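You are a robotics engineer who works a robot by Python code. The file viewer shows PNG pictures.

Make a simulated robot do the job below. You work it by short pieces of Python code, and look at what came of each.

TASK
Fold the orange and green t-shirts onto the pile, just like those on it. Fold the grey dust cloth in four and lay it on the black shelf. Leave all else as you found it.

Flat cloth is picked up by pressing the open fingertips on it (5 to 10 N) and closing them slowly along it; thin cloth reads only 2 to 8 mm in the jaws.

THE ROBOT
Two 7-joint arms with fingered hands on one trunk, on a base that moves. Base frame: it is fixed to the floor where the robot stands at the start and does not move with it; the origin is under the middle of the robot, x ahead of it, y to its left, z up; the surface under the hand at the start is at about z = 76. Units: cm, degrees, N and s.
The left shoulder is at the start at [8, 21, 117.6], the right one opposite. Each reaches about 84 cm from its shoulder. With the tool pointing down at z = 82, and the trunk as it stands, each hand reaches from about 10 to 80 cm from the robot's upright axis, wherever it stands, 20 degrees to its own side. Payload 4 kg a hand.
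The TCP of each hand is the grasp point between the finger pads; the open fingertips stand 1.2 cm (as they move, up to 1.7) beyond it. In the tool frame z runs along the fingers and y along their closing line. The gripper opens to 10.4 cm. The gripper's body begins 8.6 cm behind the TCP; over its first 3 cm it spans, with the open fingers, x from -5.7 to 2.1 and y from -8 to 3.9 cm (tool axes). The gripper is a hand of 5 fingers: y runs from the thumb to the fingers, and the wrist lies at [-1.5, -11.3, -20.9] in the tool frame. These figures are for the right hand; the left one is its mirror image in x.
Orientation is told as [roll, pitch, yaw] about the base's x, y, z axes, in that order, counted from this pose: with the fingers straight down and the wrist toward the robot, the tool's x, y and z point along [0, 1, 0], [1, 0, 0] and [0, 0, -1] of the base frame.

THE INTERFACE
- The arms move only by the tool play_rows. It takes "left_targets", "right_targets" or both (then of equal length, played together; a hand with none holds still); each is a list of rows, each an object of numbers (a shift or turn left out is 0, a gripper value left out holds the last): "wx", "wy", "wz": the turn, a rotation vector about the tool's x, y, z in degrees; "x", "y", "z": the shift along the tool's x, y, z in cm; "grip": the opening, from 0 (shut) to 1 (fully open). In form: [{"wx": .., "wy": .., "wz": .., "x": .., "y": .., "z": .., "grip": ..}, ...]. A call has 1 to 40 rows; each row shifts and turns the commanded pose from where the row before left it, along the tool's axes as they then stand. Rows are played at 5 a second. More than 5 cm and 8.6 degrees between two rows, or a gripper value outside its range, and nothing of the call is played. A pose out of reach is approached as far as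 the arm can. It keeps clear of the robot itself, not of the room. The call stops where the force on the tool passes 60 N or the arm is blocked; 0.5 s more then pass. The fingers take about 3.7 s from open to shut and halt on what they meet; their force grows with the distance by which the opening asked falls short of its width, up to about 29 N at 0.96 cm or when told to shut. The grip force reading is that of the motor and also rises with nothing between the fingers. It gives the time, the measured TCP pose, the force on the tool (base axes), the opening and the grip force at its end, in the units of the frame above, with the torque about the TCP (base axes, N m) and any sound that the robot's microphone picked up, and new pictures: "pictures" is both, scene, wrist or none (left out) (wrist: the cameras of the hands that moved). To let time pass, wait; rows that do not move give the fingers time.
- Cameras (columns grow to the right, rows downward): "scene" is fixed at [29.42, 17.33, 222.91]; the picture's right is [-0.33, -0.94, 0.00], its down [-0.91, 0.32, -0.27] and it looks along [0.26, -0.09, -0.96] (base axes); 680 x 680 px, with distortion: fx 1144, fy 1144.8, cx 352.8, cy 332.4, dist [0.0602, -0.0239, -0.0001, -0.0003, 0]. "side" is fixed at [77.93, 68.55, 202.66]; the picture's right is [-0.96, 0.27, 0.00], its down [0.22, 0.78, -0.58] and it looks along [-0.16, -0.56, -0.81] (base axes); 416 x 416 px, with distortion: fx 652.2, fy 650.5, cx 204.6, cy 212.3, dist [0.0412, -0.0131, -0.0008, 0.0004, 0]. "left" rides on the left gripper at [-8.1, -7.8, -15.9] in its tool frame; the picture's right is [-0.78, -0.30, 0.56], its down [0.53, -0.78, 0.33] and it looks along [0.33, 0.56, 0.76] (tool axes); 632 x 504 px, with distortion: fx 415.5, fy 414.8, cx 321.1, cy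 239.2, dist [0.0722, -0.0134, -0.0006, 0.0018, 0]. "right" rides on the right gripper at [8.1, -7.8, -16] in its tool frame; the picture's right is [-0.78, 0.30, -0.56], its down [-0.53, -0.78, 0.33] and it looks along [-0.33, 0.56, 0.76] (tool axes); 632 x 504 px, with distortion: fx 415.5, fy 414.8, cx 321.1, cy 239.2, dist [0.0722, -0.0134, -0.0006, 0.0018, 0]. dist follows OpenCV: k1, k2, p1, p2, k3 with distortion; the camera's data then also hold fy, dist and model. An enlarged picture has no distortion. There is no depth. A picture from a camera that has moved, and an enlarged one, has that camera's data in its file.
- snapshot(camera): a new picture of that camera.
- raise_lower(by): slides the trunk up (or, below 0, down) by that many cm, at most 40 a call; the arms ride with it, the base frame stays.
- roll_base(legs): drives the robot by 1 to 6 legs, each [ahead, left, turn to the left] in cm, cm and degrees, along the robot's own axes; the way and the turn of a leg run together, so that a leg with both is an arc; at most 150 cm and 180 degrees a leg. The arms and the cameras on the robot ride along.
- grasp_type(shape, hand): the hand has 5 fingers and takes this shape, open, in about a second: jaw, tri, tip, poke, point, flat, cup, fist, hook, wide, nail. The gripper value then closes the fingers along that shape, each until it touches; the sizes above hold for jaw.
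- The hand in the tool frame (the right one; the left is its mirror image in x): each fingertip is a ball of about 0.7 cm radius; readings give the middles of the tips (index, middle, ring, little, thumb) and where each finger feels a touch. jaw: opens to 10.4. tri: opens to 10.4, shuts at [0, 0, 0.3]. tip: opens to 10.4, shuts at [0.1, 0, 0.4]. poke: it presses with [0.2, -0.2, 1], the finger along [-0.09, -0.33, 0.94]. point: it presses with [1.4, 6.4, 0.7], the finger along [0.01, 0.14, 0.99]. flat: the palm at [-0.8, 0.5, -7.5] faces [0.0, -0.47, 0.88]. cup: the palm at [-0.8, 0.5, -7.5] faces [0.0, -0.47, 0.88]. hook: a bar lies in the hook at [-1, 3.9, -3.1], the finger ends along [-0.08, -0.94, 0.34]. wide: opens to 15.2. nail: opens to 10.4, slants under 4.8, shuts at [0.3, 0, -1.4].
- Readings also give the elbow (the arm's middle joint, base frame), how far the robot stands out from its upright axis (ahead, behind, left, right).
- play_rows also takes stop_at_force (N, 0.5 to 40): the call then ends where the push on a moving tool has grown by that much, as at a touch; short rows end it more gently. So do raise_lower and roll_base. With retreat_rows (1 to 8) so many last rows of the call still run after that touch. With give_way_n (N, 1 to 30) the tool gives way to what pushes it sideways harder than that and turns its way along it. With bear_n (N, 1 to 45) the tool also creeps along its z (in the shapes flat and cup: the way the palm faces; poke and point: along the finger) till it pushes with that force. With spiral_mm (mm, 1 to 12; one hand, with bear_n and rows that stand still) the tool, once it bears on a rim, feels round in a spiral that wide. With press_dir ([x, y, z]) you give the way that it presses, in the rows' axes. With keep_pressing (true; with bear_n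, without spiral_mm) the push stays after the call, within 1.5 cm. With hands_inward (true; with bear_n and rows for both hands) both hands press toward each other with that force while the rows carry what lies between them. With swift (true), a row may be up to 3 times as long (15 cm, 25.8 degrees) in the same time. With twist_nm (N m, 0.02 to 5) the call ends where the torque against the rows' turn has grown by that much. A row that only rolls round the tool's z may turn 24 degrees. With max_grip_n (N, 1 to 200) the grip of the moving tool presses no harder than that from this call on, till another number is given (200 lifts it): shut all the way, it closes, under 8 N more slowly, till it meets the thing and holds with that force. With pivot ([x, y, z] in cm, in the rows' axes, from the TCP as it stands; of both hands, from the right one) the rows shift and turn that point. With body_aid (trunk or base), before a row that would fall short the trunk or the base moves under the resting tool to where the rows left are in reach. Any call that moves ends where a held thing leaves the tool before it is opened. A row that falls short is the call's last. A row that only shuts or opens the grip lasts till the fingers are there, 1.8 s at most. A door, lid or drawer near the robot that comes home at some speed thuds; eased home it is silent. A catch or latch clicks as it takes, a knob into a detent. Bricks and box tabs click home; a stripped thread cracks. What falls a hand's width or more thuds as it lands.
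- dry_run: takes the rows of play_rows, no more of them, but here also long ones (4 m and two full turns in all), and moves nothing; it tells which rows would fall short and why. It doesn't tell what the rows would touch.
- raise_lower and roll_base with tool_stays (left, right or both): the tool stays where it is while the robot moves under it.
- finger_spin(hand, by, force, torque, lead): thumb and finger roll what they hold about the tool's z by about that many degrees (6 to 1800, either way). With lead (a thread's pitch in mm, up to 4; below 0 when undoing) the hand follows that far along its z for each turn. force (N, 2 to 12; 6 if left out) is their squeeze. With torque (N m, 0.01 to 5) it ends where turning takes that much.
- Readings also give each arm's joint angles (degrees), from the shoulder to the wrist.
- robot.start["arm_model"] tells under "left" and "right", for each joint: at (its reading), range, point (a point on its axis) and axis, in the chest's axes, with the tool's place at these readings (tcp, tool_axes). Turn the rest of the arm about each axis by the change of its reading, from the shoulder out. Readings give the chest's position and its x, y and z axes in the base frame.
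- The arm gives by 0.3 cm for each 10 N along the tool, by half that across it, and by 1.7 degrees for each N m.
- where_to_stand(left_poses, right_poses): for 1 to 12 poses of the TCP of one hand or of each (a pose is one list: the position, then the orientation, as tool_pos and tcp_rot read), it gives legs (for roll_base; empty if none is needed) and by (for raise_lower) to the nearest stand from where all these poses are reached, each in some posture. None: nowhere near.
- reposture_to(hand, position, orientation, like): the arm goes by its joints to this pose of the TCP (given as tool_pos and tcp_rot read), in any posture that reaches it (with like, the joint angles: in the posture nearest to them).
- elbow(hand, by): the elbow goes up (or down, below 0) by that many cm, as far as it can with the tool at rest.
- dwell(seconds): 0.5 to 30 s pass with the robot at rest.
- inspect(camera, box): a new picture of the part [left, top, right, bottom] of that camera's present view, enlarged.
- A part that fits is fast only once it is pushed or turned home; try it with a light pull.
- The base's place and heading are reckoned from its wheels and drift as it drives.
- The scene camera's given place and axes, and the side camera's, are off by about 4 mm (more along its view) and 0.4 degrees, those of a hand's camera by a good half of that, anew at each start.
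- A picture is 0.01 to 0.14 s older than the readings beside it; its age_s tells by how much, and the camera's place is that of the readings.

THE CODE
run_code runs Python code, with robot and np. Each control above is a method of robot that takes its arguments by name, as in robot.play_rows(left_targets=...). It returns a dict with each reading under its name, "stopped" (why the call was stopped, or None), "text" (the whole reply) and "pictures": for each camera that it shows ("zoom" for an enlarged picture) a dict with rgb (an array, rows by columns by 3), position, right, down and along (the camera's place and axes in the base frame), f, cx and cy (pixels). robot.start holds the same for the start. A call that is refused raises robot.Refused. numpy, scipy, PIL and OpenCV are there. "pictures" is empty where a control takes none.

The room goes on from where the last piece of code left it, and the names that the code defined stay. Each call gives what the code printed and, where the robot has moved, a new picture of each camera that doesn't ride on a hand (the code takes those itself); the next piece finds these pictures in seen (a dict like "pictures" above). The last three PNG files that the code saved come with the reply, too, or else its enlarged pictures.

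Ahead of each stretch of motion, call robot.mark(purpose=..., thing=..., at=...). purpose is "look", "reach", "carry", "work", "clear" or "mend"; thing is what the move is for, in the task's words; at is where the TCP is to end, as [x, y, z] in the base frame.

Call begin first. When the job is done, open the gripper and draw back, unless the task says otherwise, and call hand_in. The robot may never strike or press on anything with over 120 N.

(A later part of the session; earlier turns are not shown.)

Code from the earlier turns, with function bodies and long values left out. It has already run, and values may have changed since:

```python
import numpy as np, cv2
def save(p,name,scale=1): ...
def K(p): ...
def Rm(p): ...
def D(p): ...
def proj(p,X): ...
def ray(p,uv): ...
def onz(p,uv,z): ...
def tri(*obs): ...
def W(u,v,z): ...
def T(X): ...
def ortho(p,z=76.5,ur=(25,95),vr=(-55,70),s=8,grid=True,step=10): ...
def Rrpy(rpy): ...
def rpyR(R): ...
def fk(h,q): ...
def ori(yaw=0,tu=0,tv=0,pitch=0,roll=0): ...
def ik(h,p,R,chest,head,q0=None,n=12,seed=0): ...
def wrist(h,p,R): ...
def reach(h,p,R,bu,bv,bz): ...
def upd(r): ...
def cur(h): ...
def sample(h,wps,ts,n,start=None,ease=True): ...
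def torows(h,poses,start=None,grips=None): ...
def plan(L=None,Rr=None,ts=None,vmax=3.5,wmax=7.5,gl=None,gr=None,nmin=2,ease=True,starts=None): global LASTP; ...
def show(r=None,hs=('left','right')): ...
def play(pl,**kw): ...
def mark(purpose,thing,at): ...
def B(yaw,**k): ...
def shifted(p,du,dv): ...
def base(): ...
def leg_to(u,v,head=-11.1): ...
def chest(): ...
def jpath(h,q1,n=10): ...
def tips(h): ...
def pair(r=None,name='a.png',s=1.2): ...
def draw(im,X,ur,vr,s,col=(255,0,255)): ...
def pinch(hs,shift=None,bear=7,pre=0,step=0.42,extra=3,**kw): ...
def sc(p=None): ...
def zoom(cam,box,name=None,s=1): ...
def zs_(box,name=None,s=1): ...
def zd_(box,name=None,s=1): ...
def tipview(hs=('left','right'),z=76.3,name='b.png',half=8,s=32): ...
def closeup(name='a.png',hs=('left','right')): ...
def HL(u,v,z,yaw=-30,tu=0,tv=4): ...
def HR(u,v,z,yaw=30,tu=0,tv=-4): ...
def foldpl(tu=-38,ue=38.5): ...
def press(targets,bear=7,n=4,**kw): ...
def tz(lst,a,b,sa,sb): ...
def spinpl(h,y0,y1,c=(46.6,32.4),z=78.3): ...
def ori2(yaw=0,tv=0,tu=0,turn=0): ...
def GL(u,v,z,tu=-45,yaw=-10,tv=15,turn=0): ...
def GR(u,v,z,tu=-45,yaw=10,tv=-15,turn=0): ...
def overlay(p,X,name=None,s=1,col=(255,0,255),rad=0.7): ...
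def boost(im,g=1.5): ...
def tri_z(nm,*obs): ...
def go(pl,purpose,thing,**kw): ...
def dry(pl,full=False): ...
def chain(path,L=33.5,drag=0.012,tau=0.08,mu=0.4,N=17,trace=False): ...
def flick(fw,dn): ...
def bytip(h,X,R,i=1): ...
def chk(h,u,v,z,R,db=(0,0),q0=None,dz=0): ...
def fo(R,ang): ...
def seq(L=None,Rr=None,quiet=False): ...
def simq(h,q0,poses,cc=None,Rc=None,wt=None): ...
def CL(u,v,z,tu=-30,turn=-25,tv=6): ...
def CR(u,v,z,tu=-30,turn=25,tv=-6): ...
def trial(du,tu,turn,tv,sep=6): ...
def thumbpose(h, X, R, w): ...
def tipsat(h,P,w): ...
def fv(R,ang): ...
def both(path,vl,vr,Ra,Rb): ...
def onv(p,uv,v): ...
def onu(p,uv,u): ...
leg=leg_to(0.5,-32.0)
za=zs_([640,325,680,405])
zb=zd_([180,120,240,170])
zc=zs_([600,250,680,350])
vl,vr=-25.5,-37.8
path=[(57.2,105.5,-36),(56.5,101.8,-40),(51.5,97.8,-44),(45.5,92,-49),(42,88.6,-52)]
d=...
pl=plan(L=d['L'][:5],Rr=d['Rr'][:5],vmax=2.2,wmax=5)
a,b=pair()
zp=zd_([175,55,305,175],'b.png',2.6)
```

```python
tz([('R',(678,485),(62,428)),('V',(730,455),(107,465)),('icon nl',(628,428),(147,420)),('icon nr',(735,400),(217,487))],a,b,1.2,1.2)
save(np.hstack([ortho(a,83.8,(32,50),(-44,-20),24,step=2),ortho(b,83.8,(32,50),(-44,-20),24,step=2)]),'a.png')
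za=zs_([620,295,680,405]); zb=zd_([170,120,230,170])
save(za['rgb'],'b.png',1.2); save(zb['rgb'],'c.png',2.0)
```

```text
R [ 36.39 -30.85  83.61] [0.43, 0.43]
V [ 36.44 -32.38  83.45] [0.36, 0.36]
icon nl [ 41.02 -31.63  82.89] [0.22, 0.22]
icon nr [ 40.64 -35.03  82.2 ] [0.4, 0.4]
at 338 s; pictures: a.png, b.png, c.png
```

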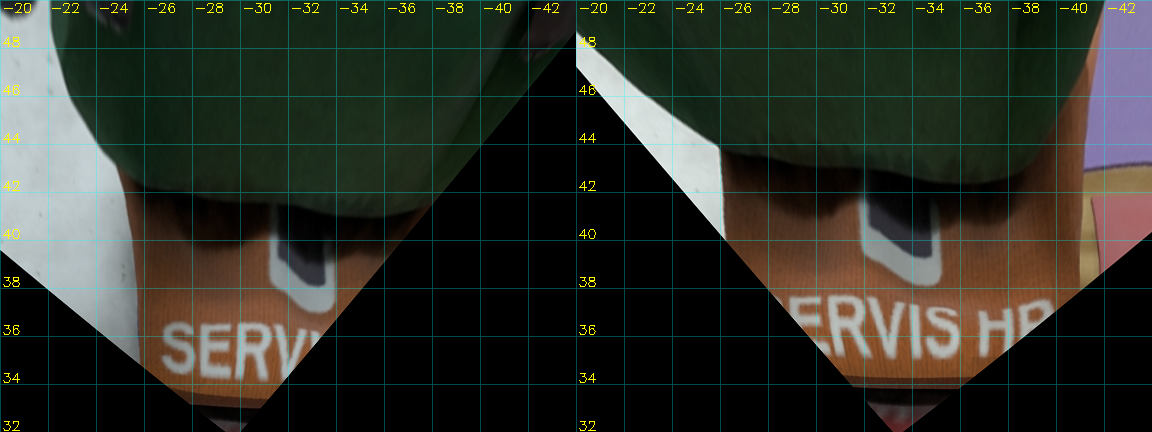

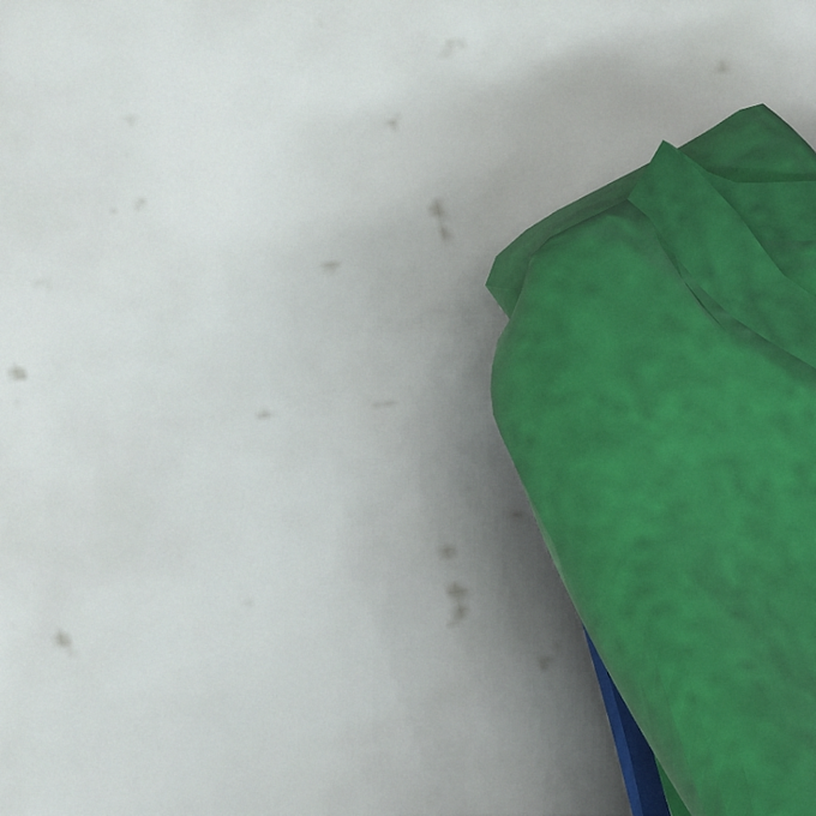

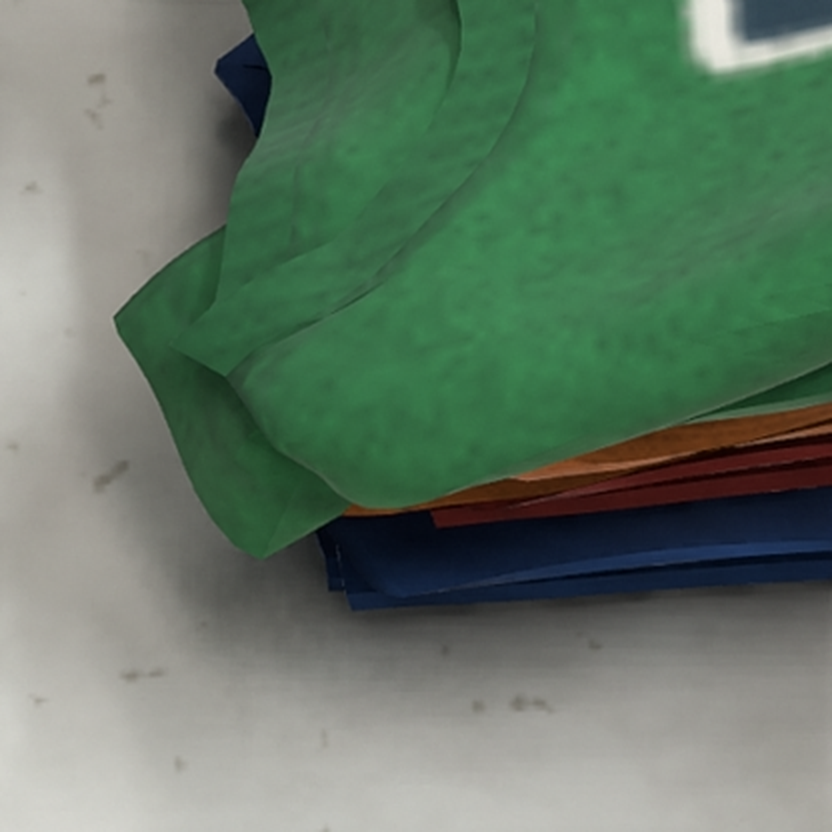

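```python
pl=plan(L=[GL(39.8,-26.3,87.0,-54),GL(37.8,-26.8,85.9,-55)],Rr=[GR(39.8,-38.6,87.0,-54),GR(37.6,-39.1,85.9,-55)],vmax=1.1,wmax=5)
r=go(pl,'carry','green t-shirt')
a,b=pair()
zp=zd_([175,55,305,175],'b.png',2.6)
za=zs_([620,295,680,405],'c.png',1.2)
print(T(tips('left')),T(tips('right')))
```

```text
6 rows: every row is in reach
stopped: None t 340.5
left uvz [ 37.83 -26.82  85.91] y [ 0.53 -0.16  0.83] z [ 0.79 -0.26 -0.55] F [2.8, -0.6, -1.6] w 0.0 gf 13.3 elb [-9. -2. 95.] q [-29. -38.  -5. 110.  34.  25. -34.]
right uvz [ 37.62 -39.13  85.88] y [0.52 0.17 0.84] z [ 0.8   0.26 -0.55] F [4.2, -0.8, 1.0] w 0.0 gf 13.4 elb [-11. -59.  96.] q [-14. -41.  -9. 111.   8.  24. -14.]
[[ 38.36 -27.45  85.94]
 [ 38.99 -25.85  86.11]
 [ 38.66 -24.23  85.86]
 [ 38.35 -22.53  86.66]
 [ 37.46 -26.72  84.71]] [[ 38.14 -38.34  86.06]
 [ 38.74 -39.9   85.98]
 [ 38.52 -41.76  85.97]
 [ 38.15 -43.53  86.73]
 [ 37.26 -39.19  84.55]]
at 341 s; pictures: scene, side, a.png, b.png, c.png
```

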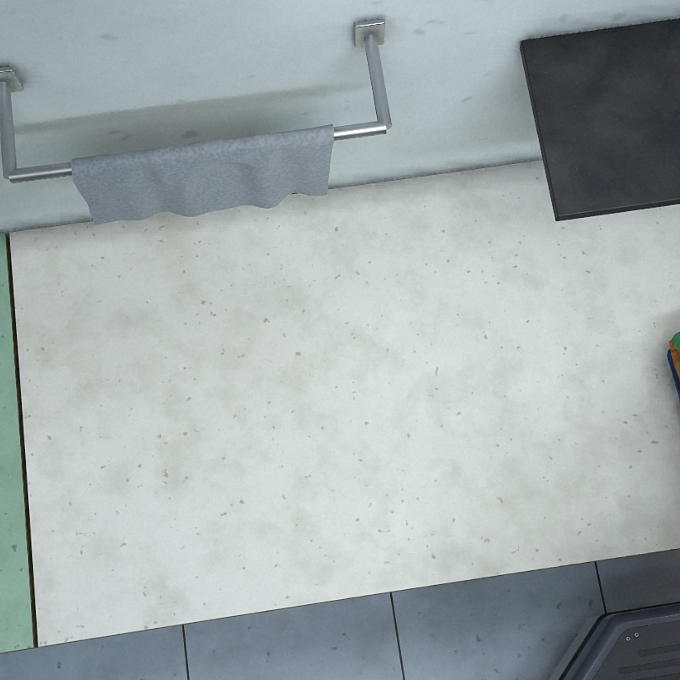

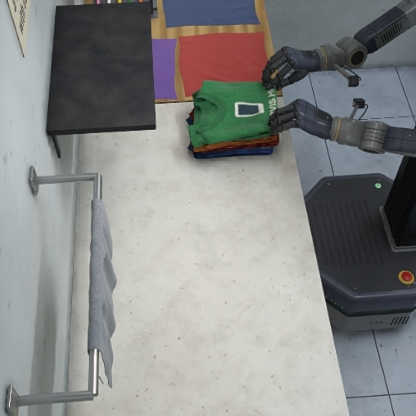

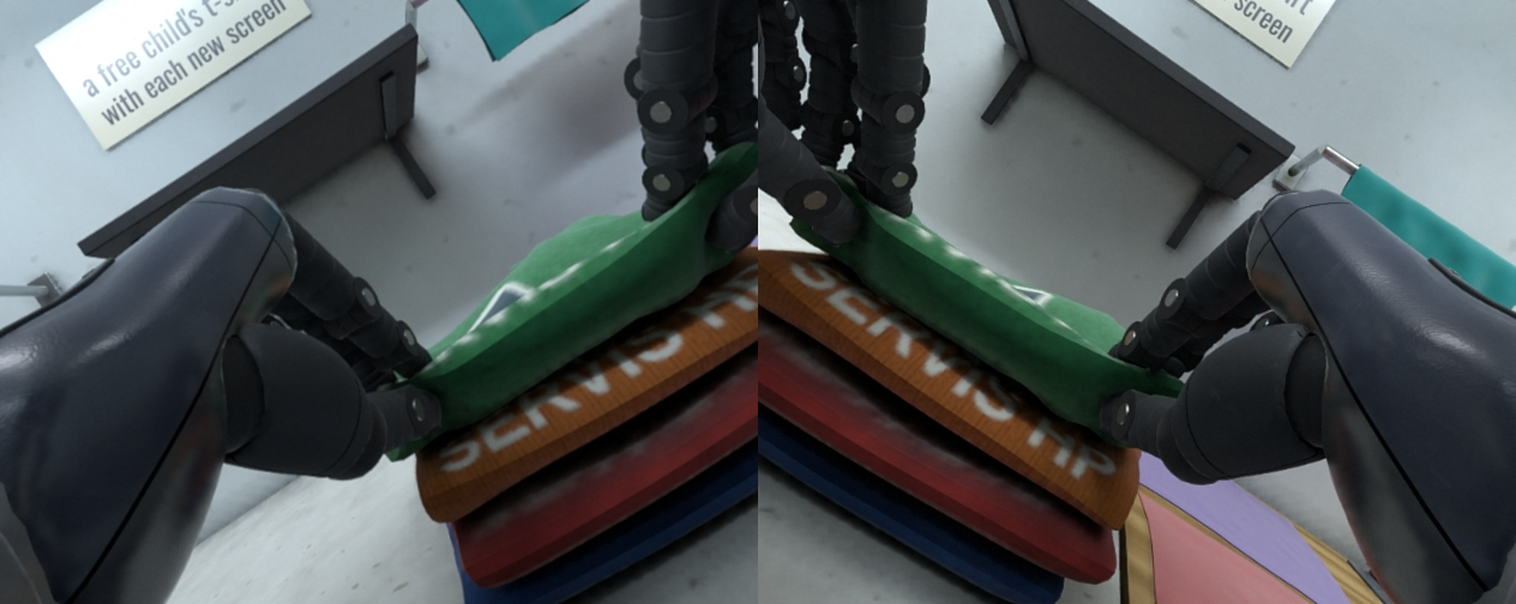

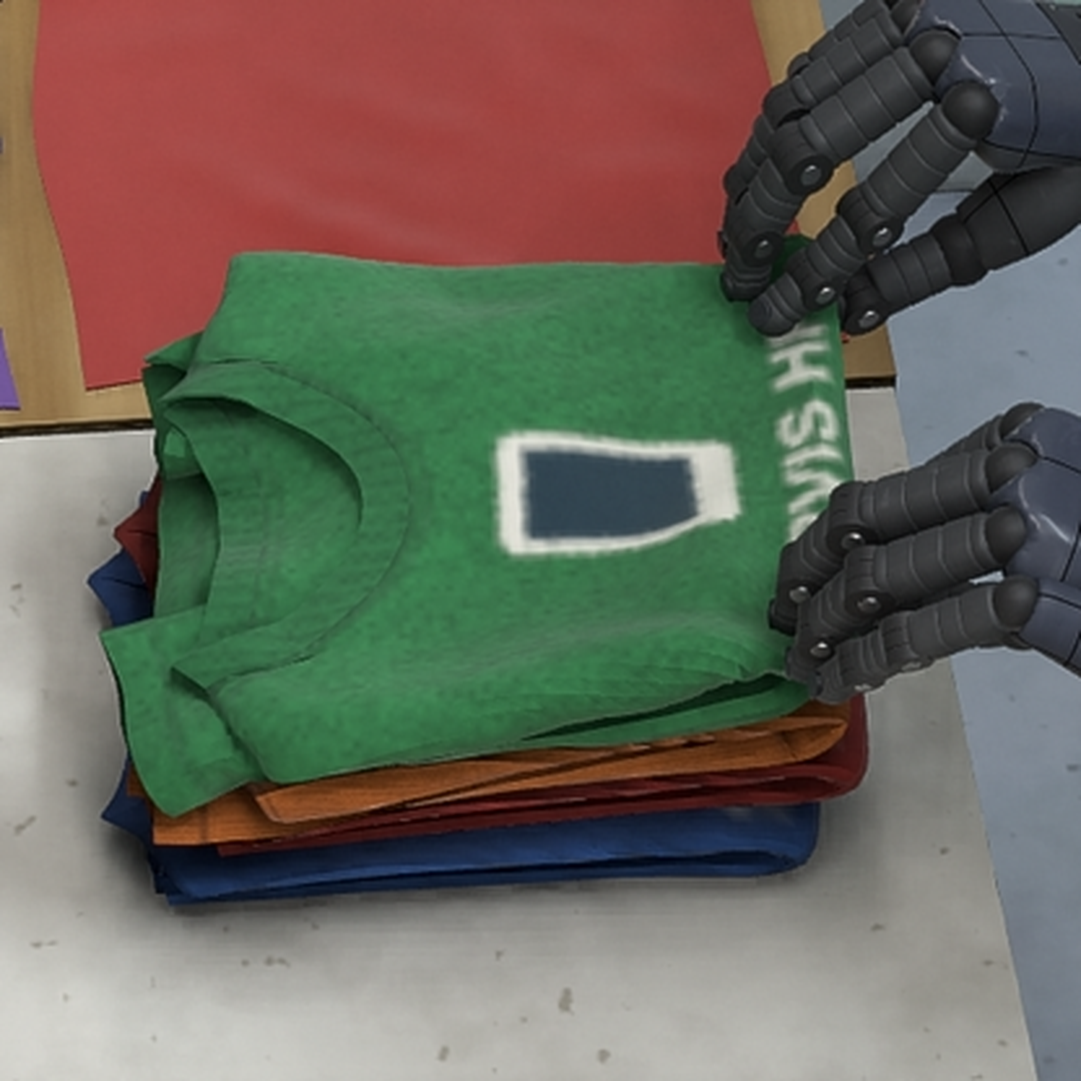

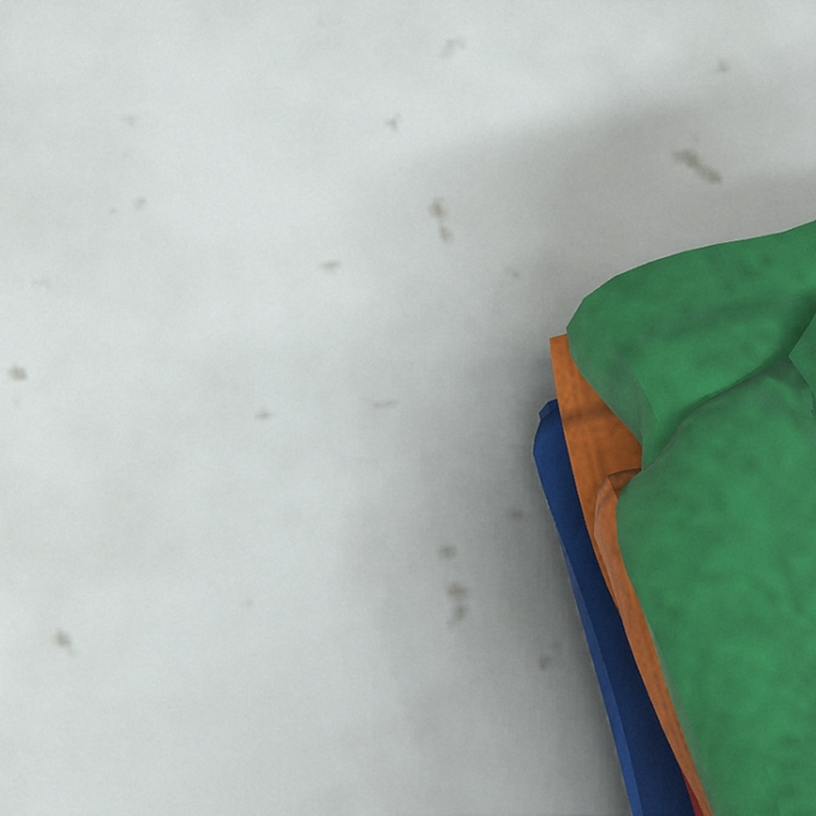

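```python
N=9; tt=np.arange(1,N+1)/N
PL=[GL(37.8-0.2*t,-26.8,85.9+1.8*t,-55) for t in tt]; PR=[GR(37.6-0.2*t,-39.1,85.9+1.8*t,-55) for t in tt]
g={i:float(0.45*t) for i,t in enumerate(tt)}
for du,dz in [(1.0,0),(2.4,0.1),(3.8,0.5)]:
    PL.append(GL(37.6-du,-26.8+0.3*du,87.7+dz,-55+du)); PR.append(GR(37.4-du,-39.1-0.3*du,87.7+dz,-55+du))
pl={'left_targets':torows('left',PL,None,g),'right_targets':torows('right',PR,None,g)}
LASTP={'left':PL,'right':PR}
r=go(pl,'clear','green t-shirt')
a,b=pair()
zp=zd_([175,55,305,175],'b.png',2.6)
print(T(tips('left')),T(tips('right')))
```

```text
12 rows: every row is in reach
stopped: None t 348.0
left uvz [ 33.76 -25.61  88.15] y [ 0.58 -0.17  0.8 ] z [ 0.76 -0.25 -0.6 ] F [1.7, 0.5, -0.5] w 4.55 gf 0.2 elb [-13.  -1.  99.] q [-26. -49.  -8. 120.  33.  24. -37.]
right uvz [ 33.5  -40.18  88.27] y [0.58 0.16 0.8 ] z [ 0.75  0.26 -0.6 ] F [3.8, -1.1, 0.3] w 4.61 gf 0.1 elb [-15. -60. 101.] q [-14. -52. -10. 121.   9.  22. -14.]
[[ 35.52 -26.8   90.33]
 [ 36.15 -25.14  90.27]
 [ 36.43 -23.53  90.63]
 [ 36.05 -21.7   91.26]
 [ 32.17 -25.1   85.39]] [[ 35.33 -38.98  90.43]
 [ 35.95 -40.59  90.42]
 [ 36.1  -42.25  90.68]
 [ 35.86 -44.    91.45]
 [ 31.84 -40.59  85.62]]
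at 348 s; pictures: scene, side, a.png, b.png
```

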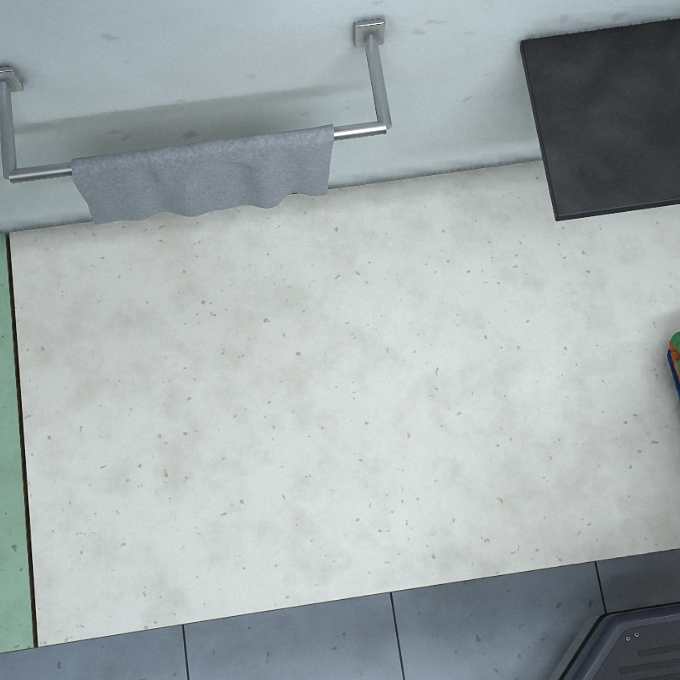

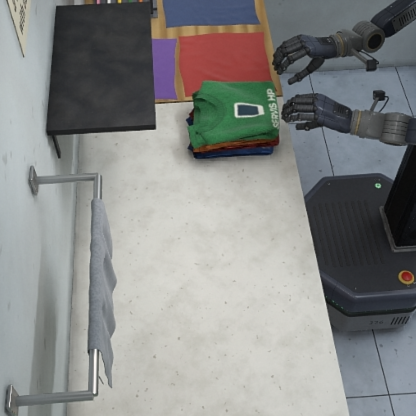

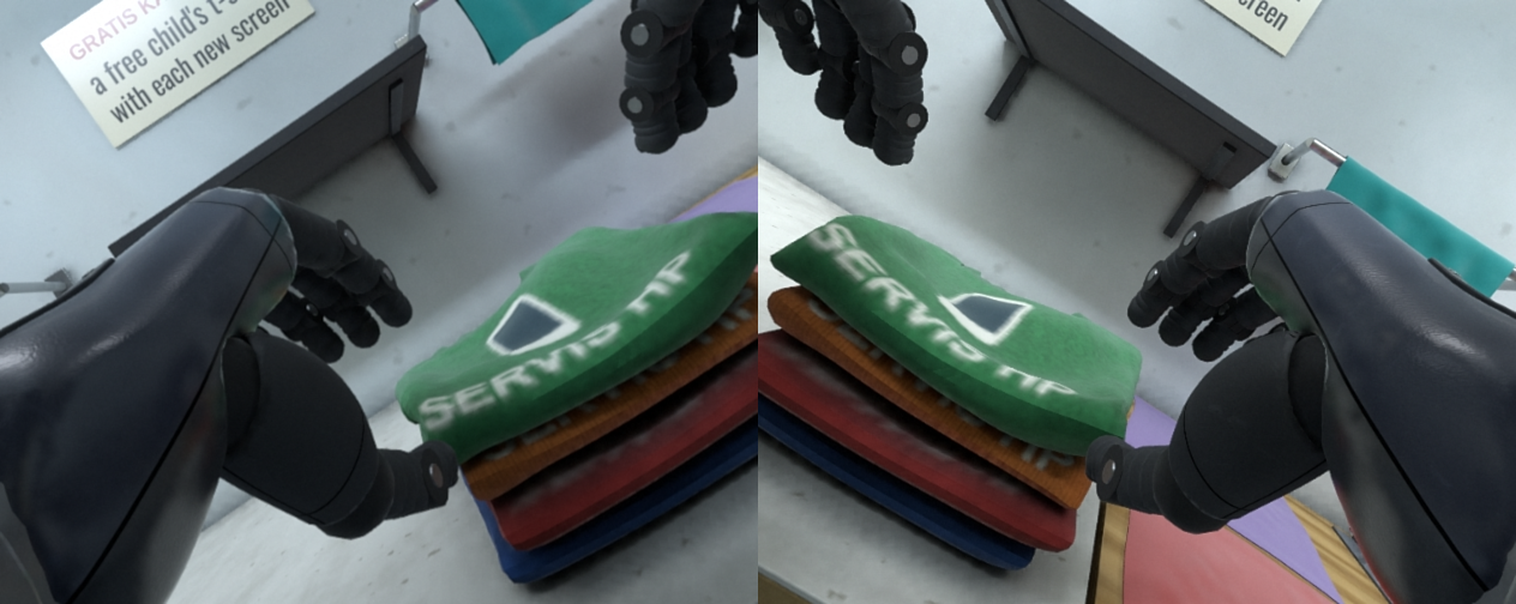

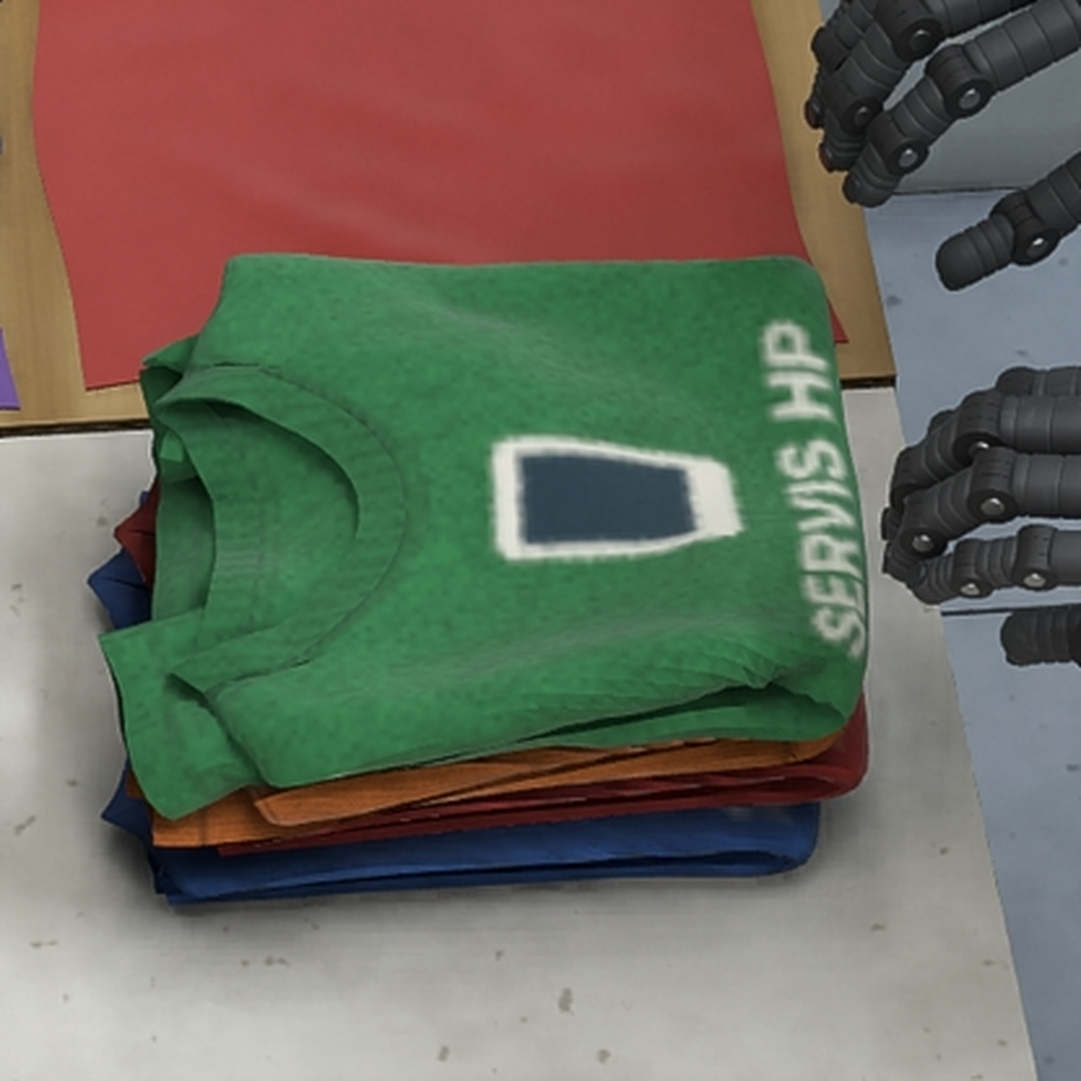

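```python
za=zs_([0,100,200,260]); zb=zd_([70,330,130,410]); zc=zs_([260,90,410,230]); zd=zd_([70,160,130,240])
save(np.hstack([cv2.resize(za['rgb'],(900,900),interpolation=cv2.INTER_CUBIC),cv2.resize(zb['rgb'],(900,900),interpolation=cv2.INTER_CUBIC)]),'a.png')
save(np.hstack([cv2.resize(zc['rgb'],(900,900),interpolation=cv2.INTER_CUBIC),cv2.resize(zd['rgb'],(900,900),interpolation=cv2.INTER_CUBIC)]),'b.png')
print(za['rgb'].shape,zb['rgb'].shape)
```

```text
(680, 680, 3) (416, 416, 3)
at 348 s; pictures: a.png, b.png
```

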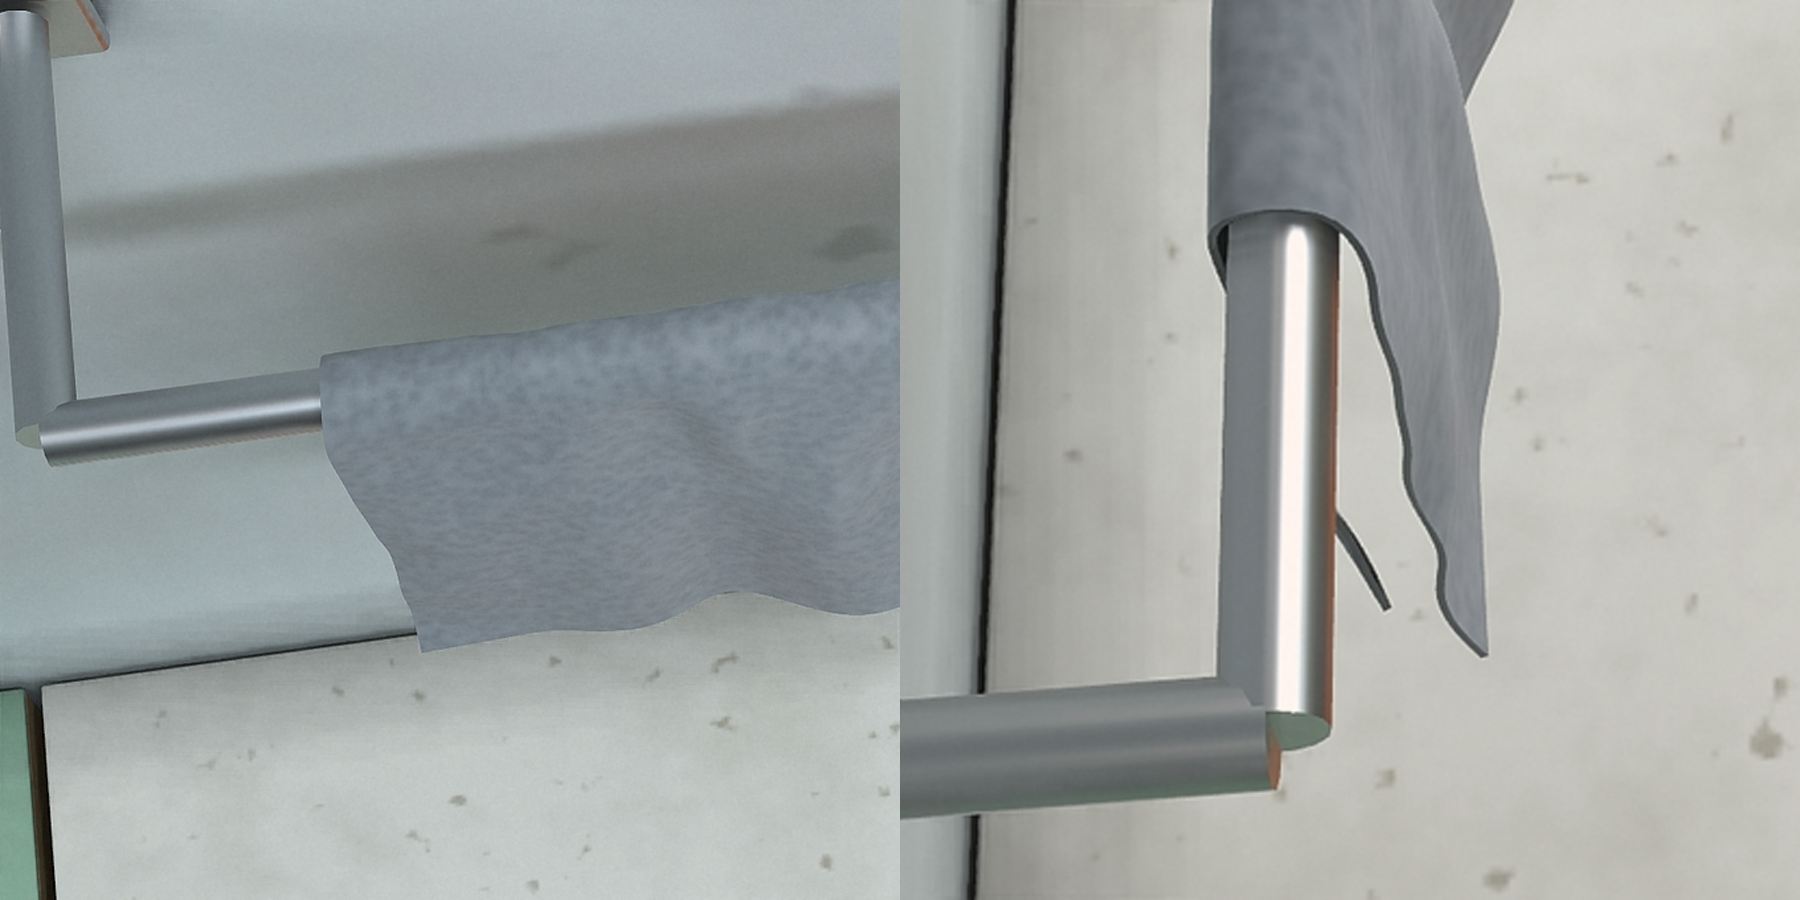

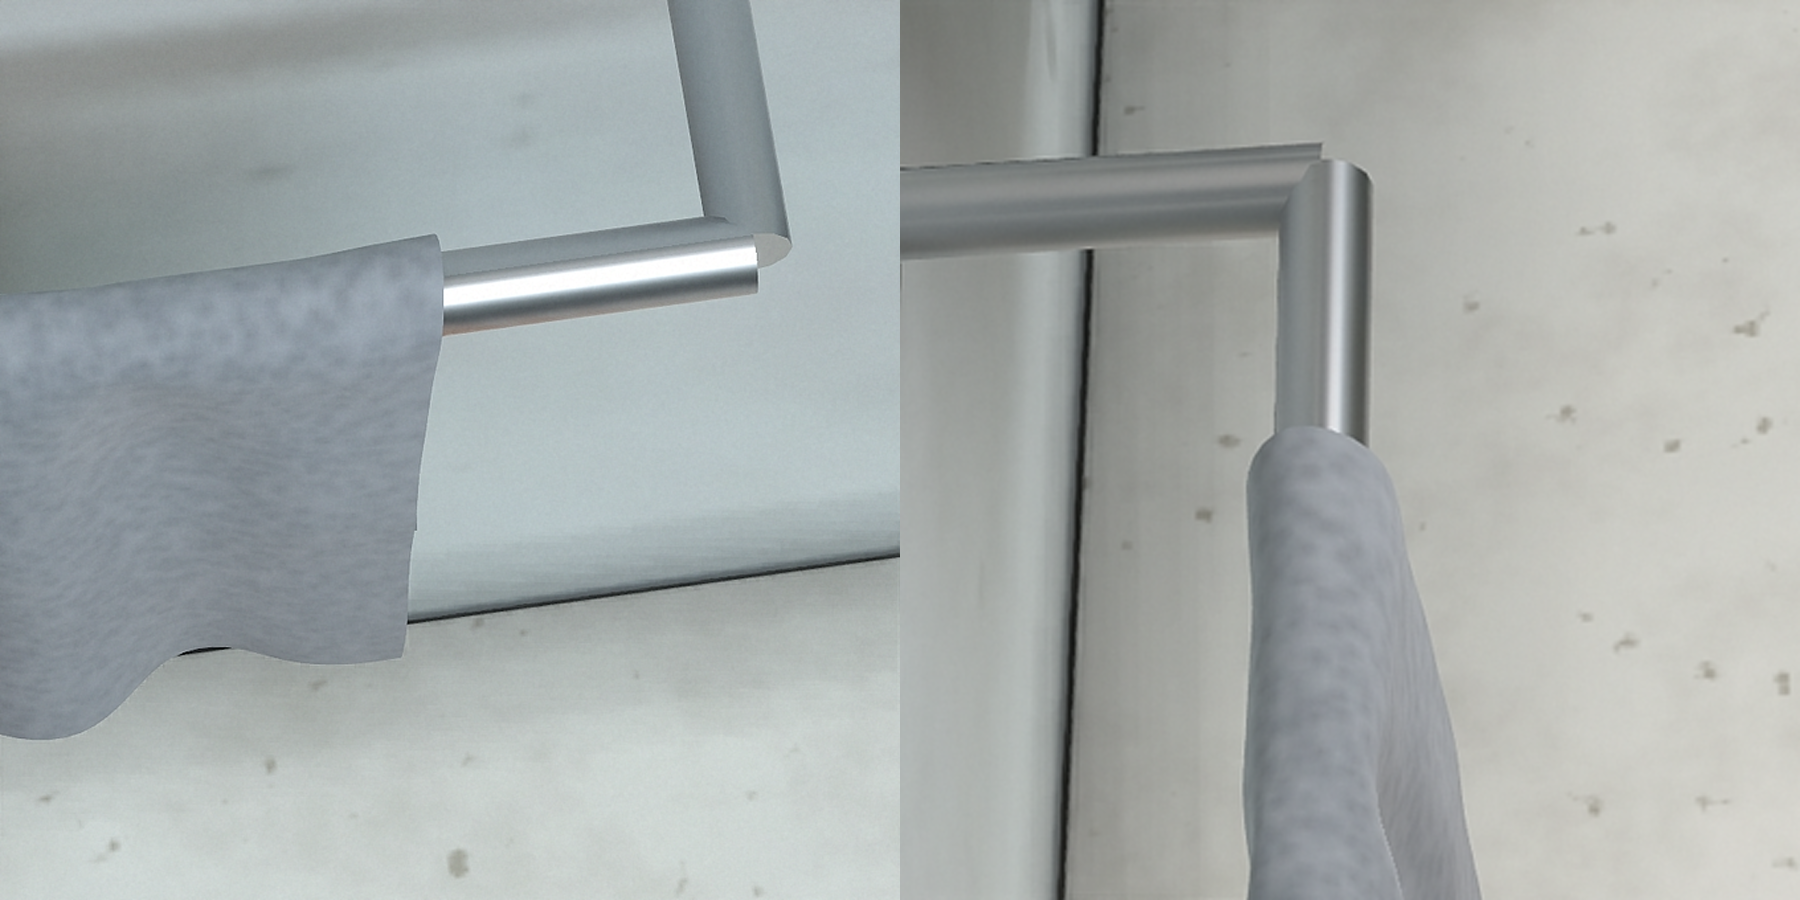

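```python
sa=900/680; sb=900/416
tz([('front L corner',(421,652),(585,657)),('rail L end top',(41,425),(366,712))],za,zb,sa,sb)
tz([('rail R end top',(754,234),(422,160))],zc,zd,sa,sb)
for v in (43,43.5,44): print('back L',onv(zb,np.array((488,608))/sb,v).round(1),'front',onv(zb,np.array((585,657))/sb,v).round(1))
print('cloth L top', onu(za,np.array((321,385))/sa,76.2).round(1), T(onz(za,np.array((321,385))/sa,117)[0]), 'cloth R top',T(onz(zc,np.array((442,270))/sa,117)[0]))
print('R front corner',T(onz(zc,np.array((403,657))/sa,102.5)[0]),'R back corner',T(onz(zc,np.array((416,530))/sa,104)[0]))
```

```text
front L corner [ 74.87  43.91 103.16] [0.04, 0.04]
rail L end top [ 75.97  49.44 116.26] [0.06, 0.06]
rail R end top [ 75.99  11.22 116.45] [0.01, 0.01]
back L [ 76.2  43.  102.8] front [ 75.1  43.  100.7]
back L [ 76.1  43.5 104.1] front [ 75.   43.5 102. ]
back L [ 75.9  44.  105.4] front [ 74.8  44.  103.3]
cloth L top [ 76.2  43.2 116. ] [ 75.73  43.04 117.  ] cloth R top [ 75.84  16.58 117.  ]
R front corner [ 75.02  17.68 102.5 ] R back corner [ 76.9   17.14 104.  ]
at 348 s; pictures: none, as the robot has not moved
```

```python
def PH(u,v,z,tu=-42,turn=0,tv=0,yaw=0): return (W(u,v,z),ori2(yaw,tv,tu,turn))
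bv=T(base()[0])[1]
pl=plan(L=[GL(35.5,-24.5,95,-48),PH(46,bv+12.3,108)],Rr=[GR(35.3,-41.3,95,-48),PH(46,bv-10.7,108)],gl={0:0.33},gr={0:0.33},vmax=4,wmax=7)
r=go(pl,'reach','grey dust cloth')
leg=leg_to(4.5,29.0); print(leg)
mark('reach','grey dust cloth',W(49,18.4,108))
r=upd(robot.roll_base(legs=[leg])); show(r,['left','right']); print(T(base()[0]),base()[1])
a,b=pair()
zp=zd_([175,55,305,175],'b.png',2.0)
```

```text
8 rows: left hand would fall short: row 5, 6, 7, 8 (row 5: the arm would meet the robot's body; short by 3.1 cm and 4.0 degrees; another posture of the arm reaches the last pose; with body_aid the robot looks for a place from which the rows are in reach) | right hand would fall short: row 5, 6, 7, 8 (row 5: the arm would meet the robot's body; short by 3.1 cm and 4.0 degrees; another posture of the arm reaches the last pose; with body_aid the robot looks for a place from which the rows are in reach)
Traceback (most recent call last):
  File "code164", line 4, in <module>
    r=go(pl,'reach','grey dust cloth')
  File "code72", line 5, in go
    if 'every row' not in r['text']: raise RuntimeError('not in reach')
                                     ^^^^^^^^^^^^^^^^^^^^^^^^^^^^^^^^^^
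RuntimeError: not in reach
at 348 s; pictures: scene, side
```

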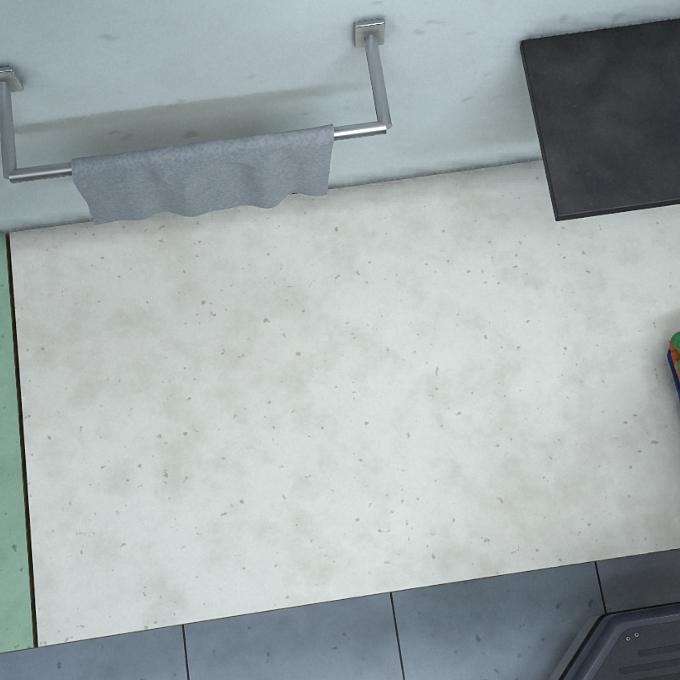

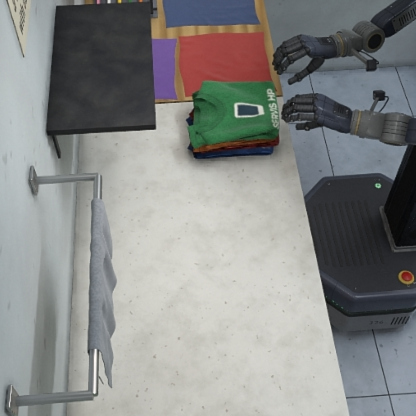

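```python
pl=plan(L=[GL(34.8,-24.8,93.3,-48),GL(42,-23.3,96.5,-45,-6,9),PH(55,bv+12.3,105)],Rr=[GR(34.6,-41,93.3,-48),GR(42,-42.3,96.5,-45,6,-9),PH(55,bv-10.7,105)],gl={0:0.33},gr={0:0.33},vmax=4,wmax=7)
r=go(pl,'reach','grey dust cloth')
leg=leg_to(4.5,29.0); print(leg)
mark('reach','grey dust cloth',W(58,18.4,105))
r=upd(robot.roll_base(legs=[leg])); show(r,['left','right']); print(T(base()[0]),base()[1])
a,b=pair()
zp=zd_([175,55,305,175],'b.png',2.0)
```

```text
10 rows: every row is in reach
stopped: None t 351.3
left uvz [ 55.09 -21.06 104.88] y [0.75 0.   0.67] z [ 0.67 -0.   -0.75] F [1.1, 1.0, -1.7] w 3.53 gf 0.1 elb [19. -6. 90.] q [ 22.  26. -48. 122. -17. -69.  30.]
right uvz [ 55.11 -43.97 104.91] y [0.74 0.   0.67] z [ 0.67  0.   -0.74] F [1.5, -0.5, 0.5] w 3.56 gf 0.1 elb [ 20. -61.  90.] q [ 28.  28. -54. 123. -18. -71.  33.]
[3.4725018457053545, 62.29957346011954, -0.7999999999999989]
stopped: None t 355.0
left uvz [ 57.75  40.24 104.86] y [ 0.75 -0.01  0.67] z [ 0.67 -0.01 -0.75] F [0.9, 1.2, -2.5] w 3.53 gf 0.1 elb [22. 56. 90.] q [ 22.  26. -48. 122. -17. -69.  30.]
right uvz [ 57.54  17.3  104.85] y [ 0.74 -0.    0.67] z [ 0.67 -0.01 -0.74] F [0.8, -1.2, -0.2] w 3.56 gf 0.0 elb [22.  1. 90.] q [ 28.  27. -54. 123. -18. -71.  33.]
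[ 3.36 28.99  0.  ] -10.4
at 355 s; pictures: scene, side, a.png, b.png
```

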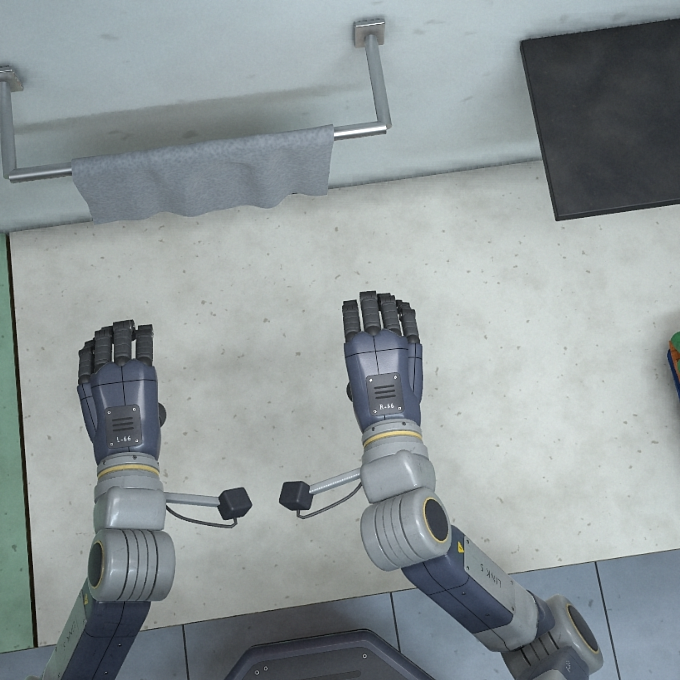

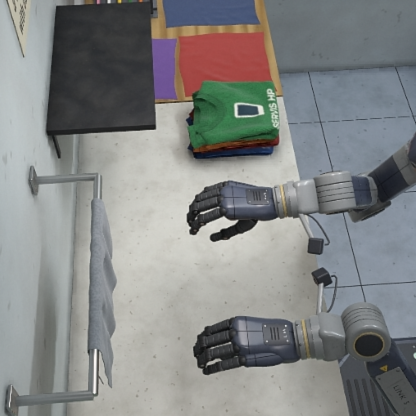

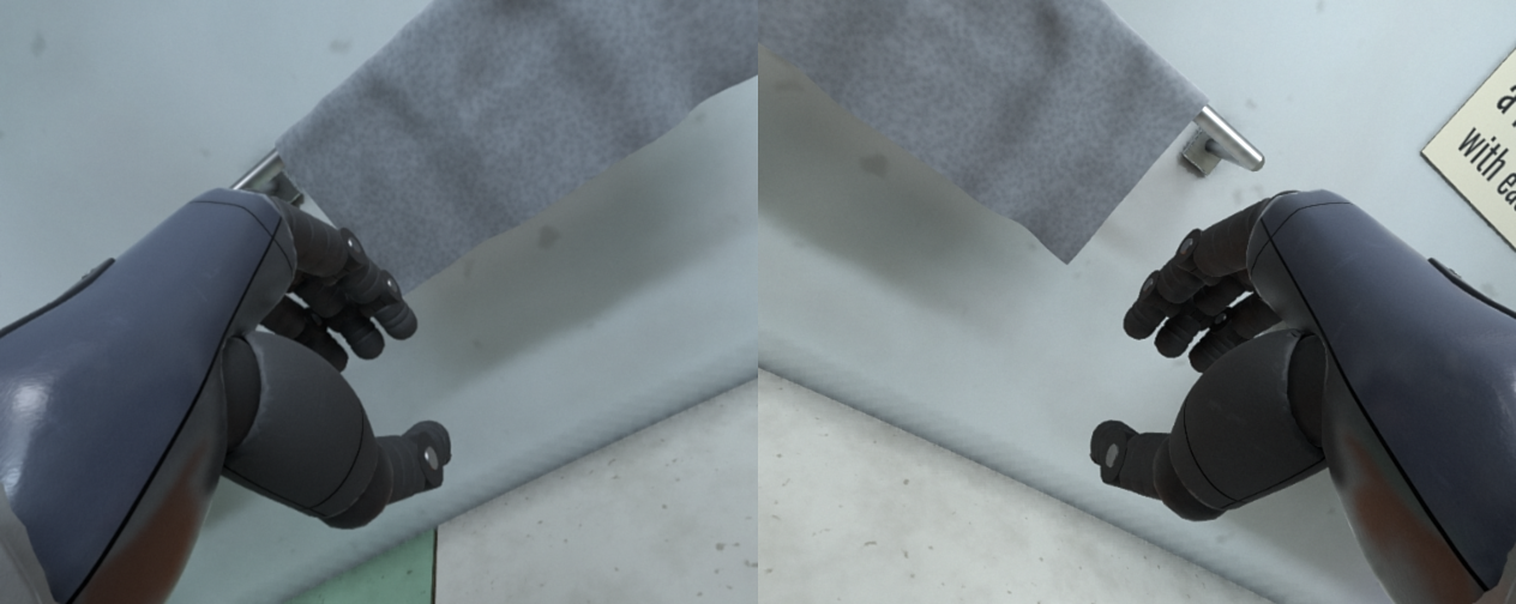

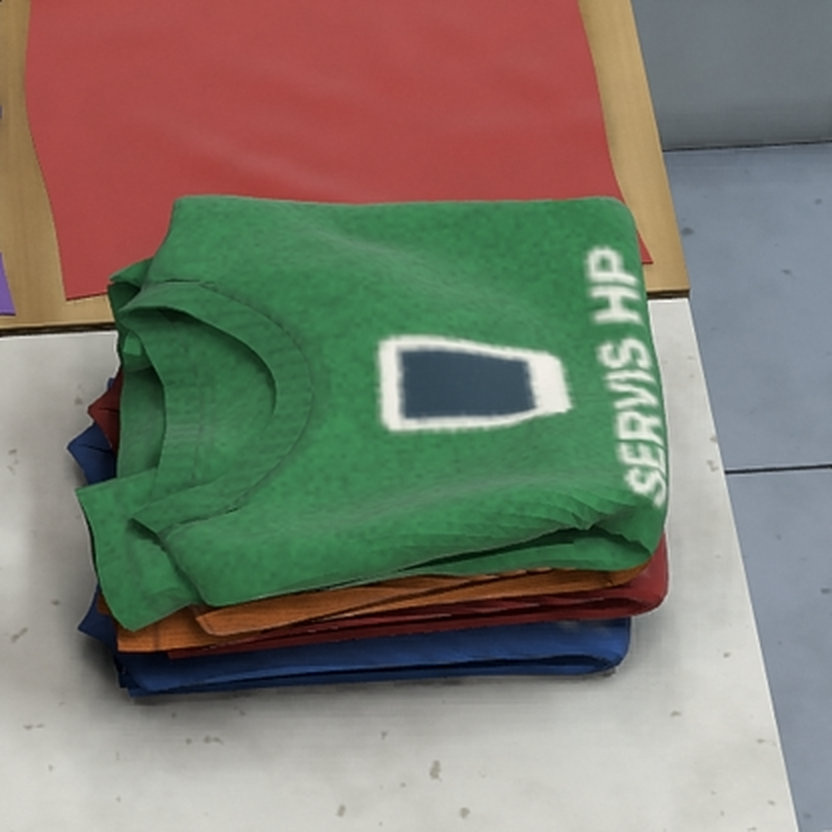

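```python
X=np.vstack([tips('left'),tips('right')])
z1=zs_([70,300,170,400]); z2=zs_([330,275,430,375]); z3=zd_([180,325,240,385]); z4=zd_([180,190,240,250])
save(np.vstack([np.hstack([overlay(z1,X,s=700/680),overlay(z2,X,s=700/680)]),np.hstack([cv2.resize(overlay(z3,X,s=700/416),(700,700)),cv2.resize(overlay(z4,X,s=700/416),(700,700))])]),'a.png')
za=zoom('left',[180,60,340,220]); zb=zoom('right',[310,40,470,200])
rail=[W(76.0,v,115.65) for v in np.arange(11.2,49.6,1)]
save(np.hstack([overlay(za,rail,s=1.3,rad=0.1),overlay(zb,rail,s=1.3,rad=0.1)]),'b.png')
```

```text
at 355 s; pictures: a.png, b.png
```

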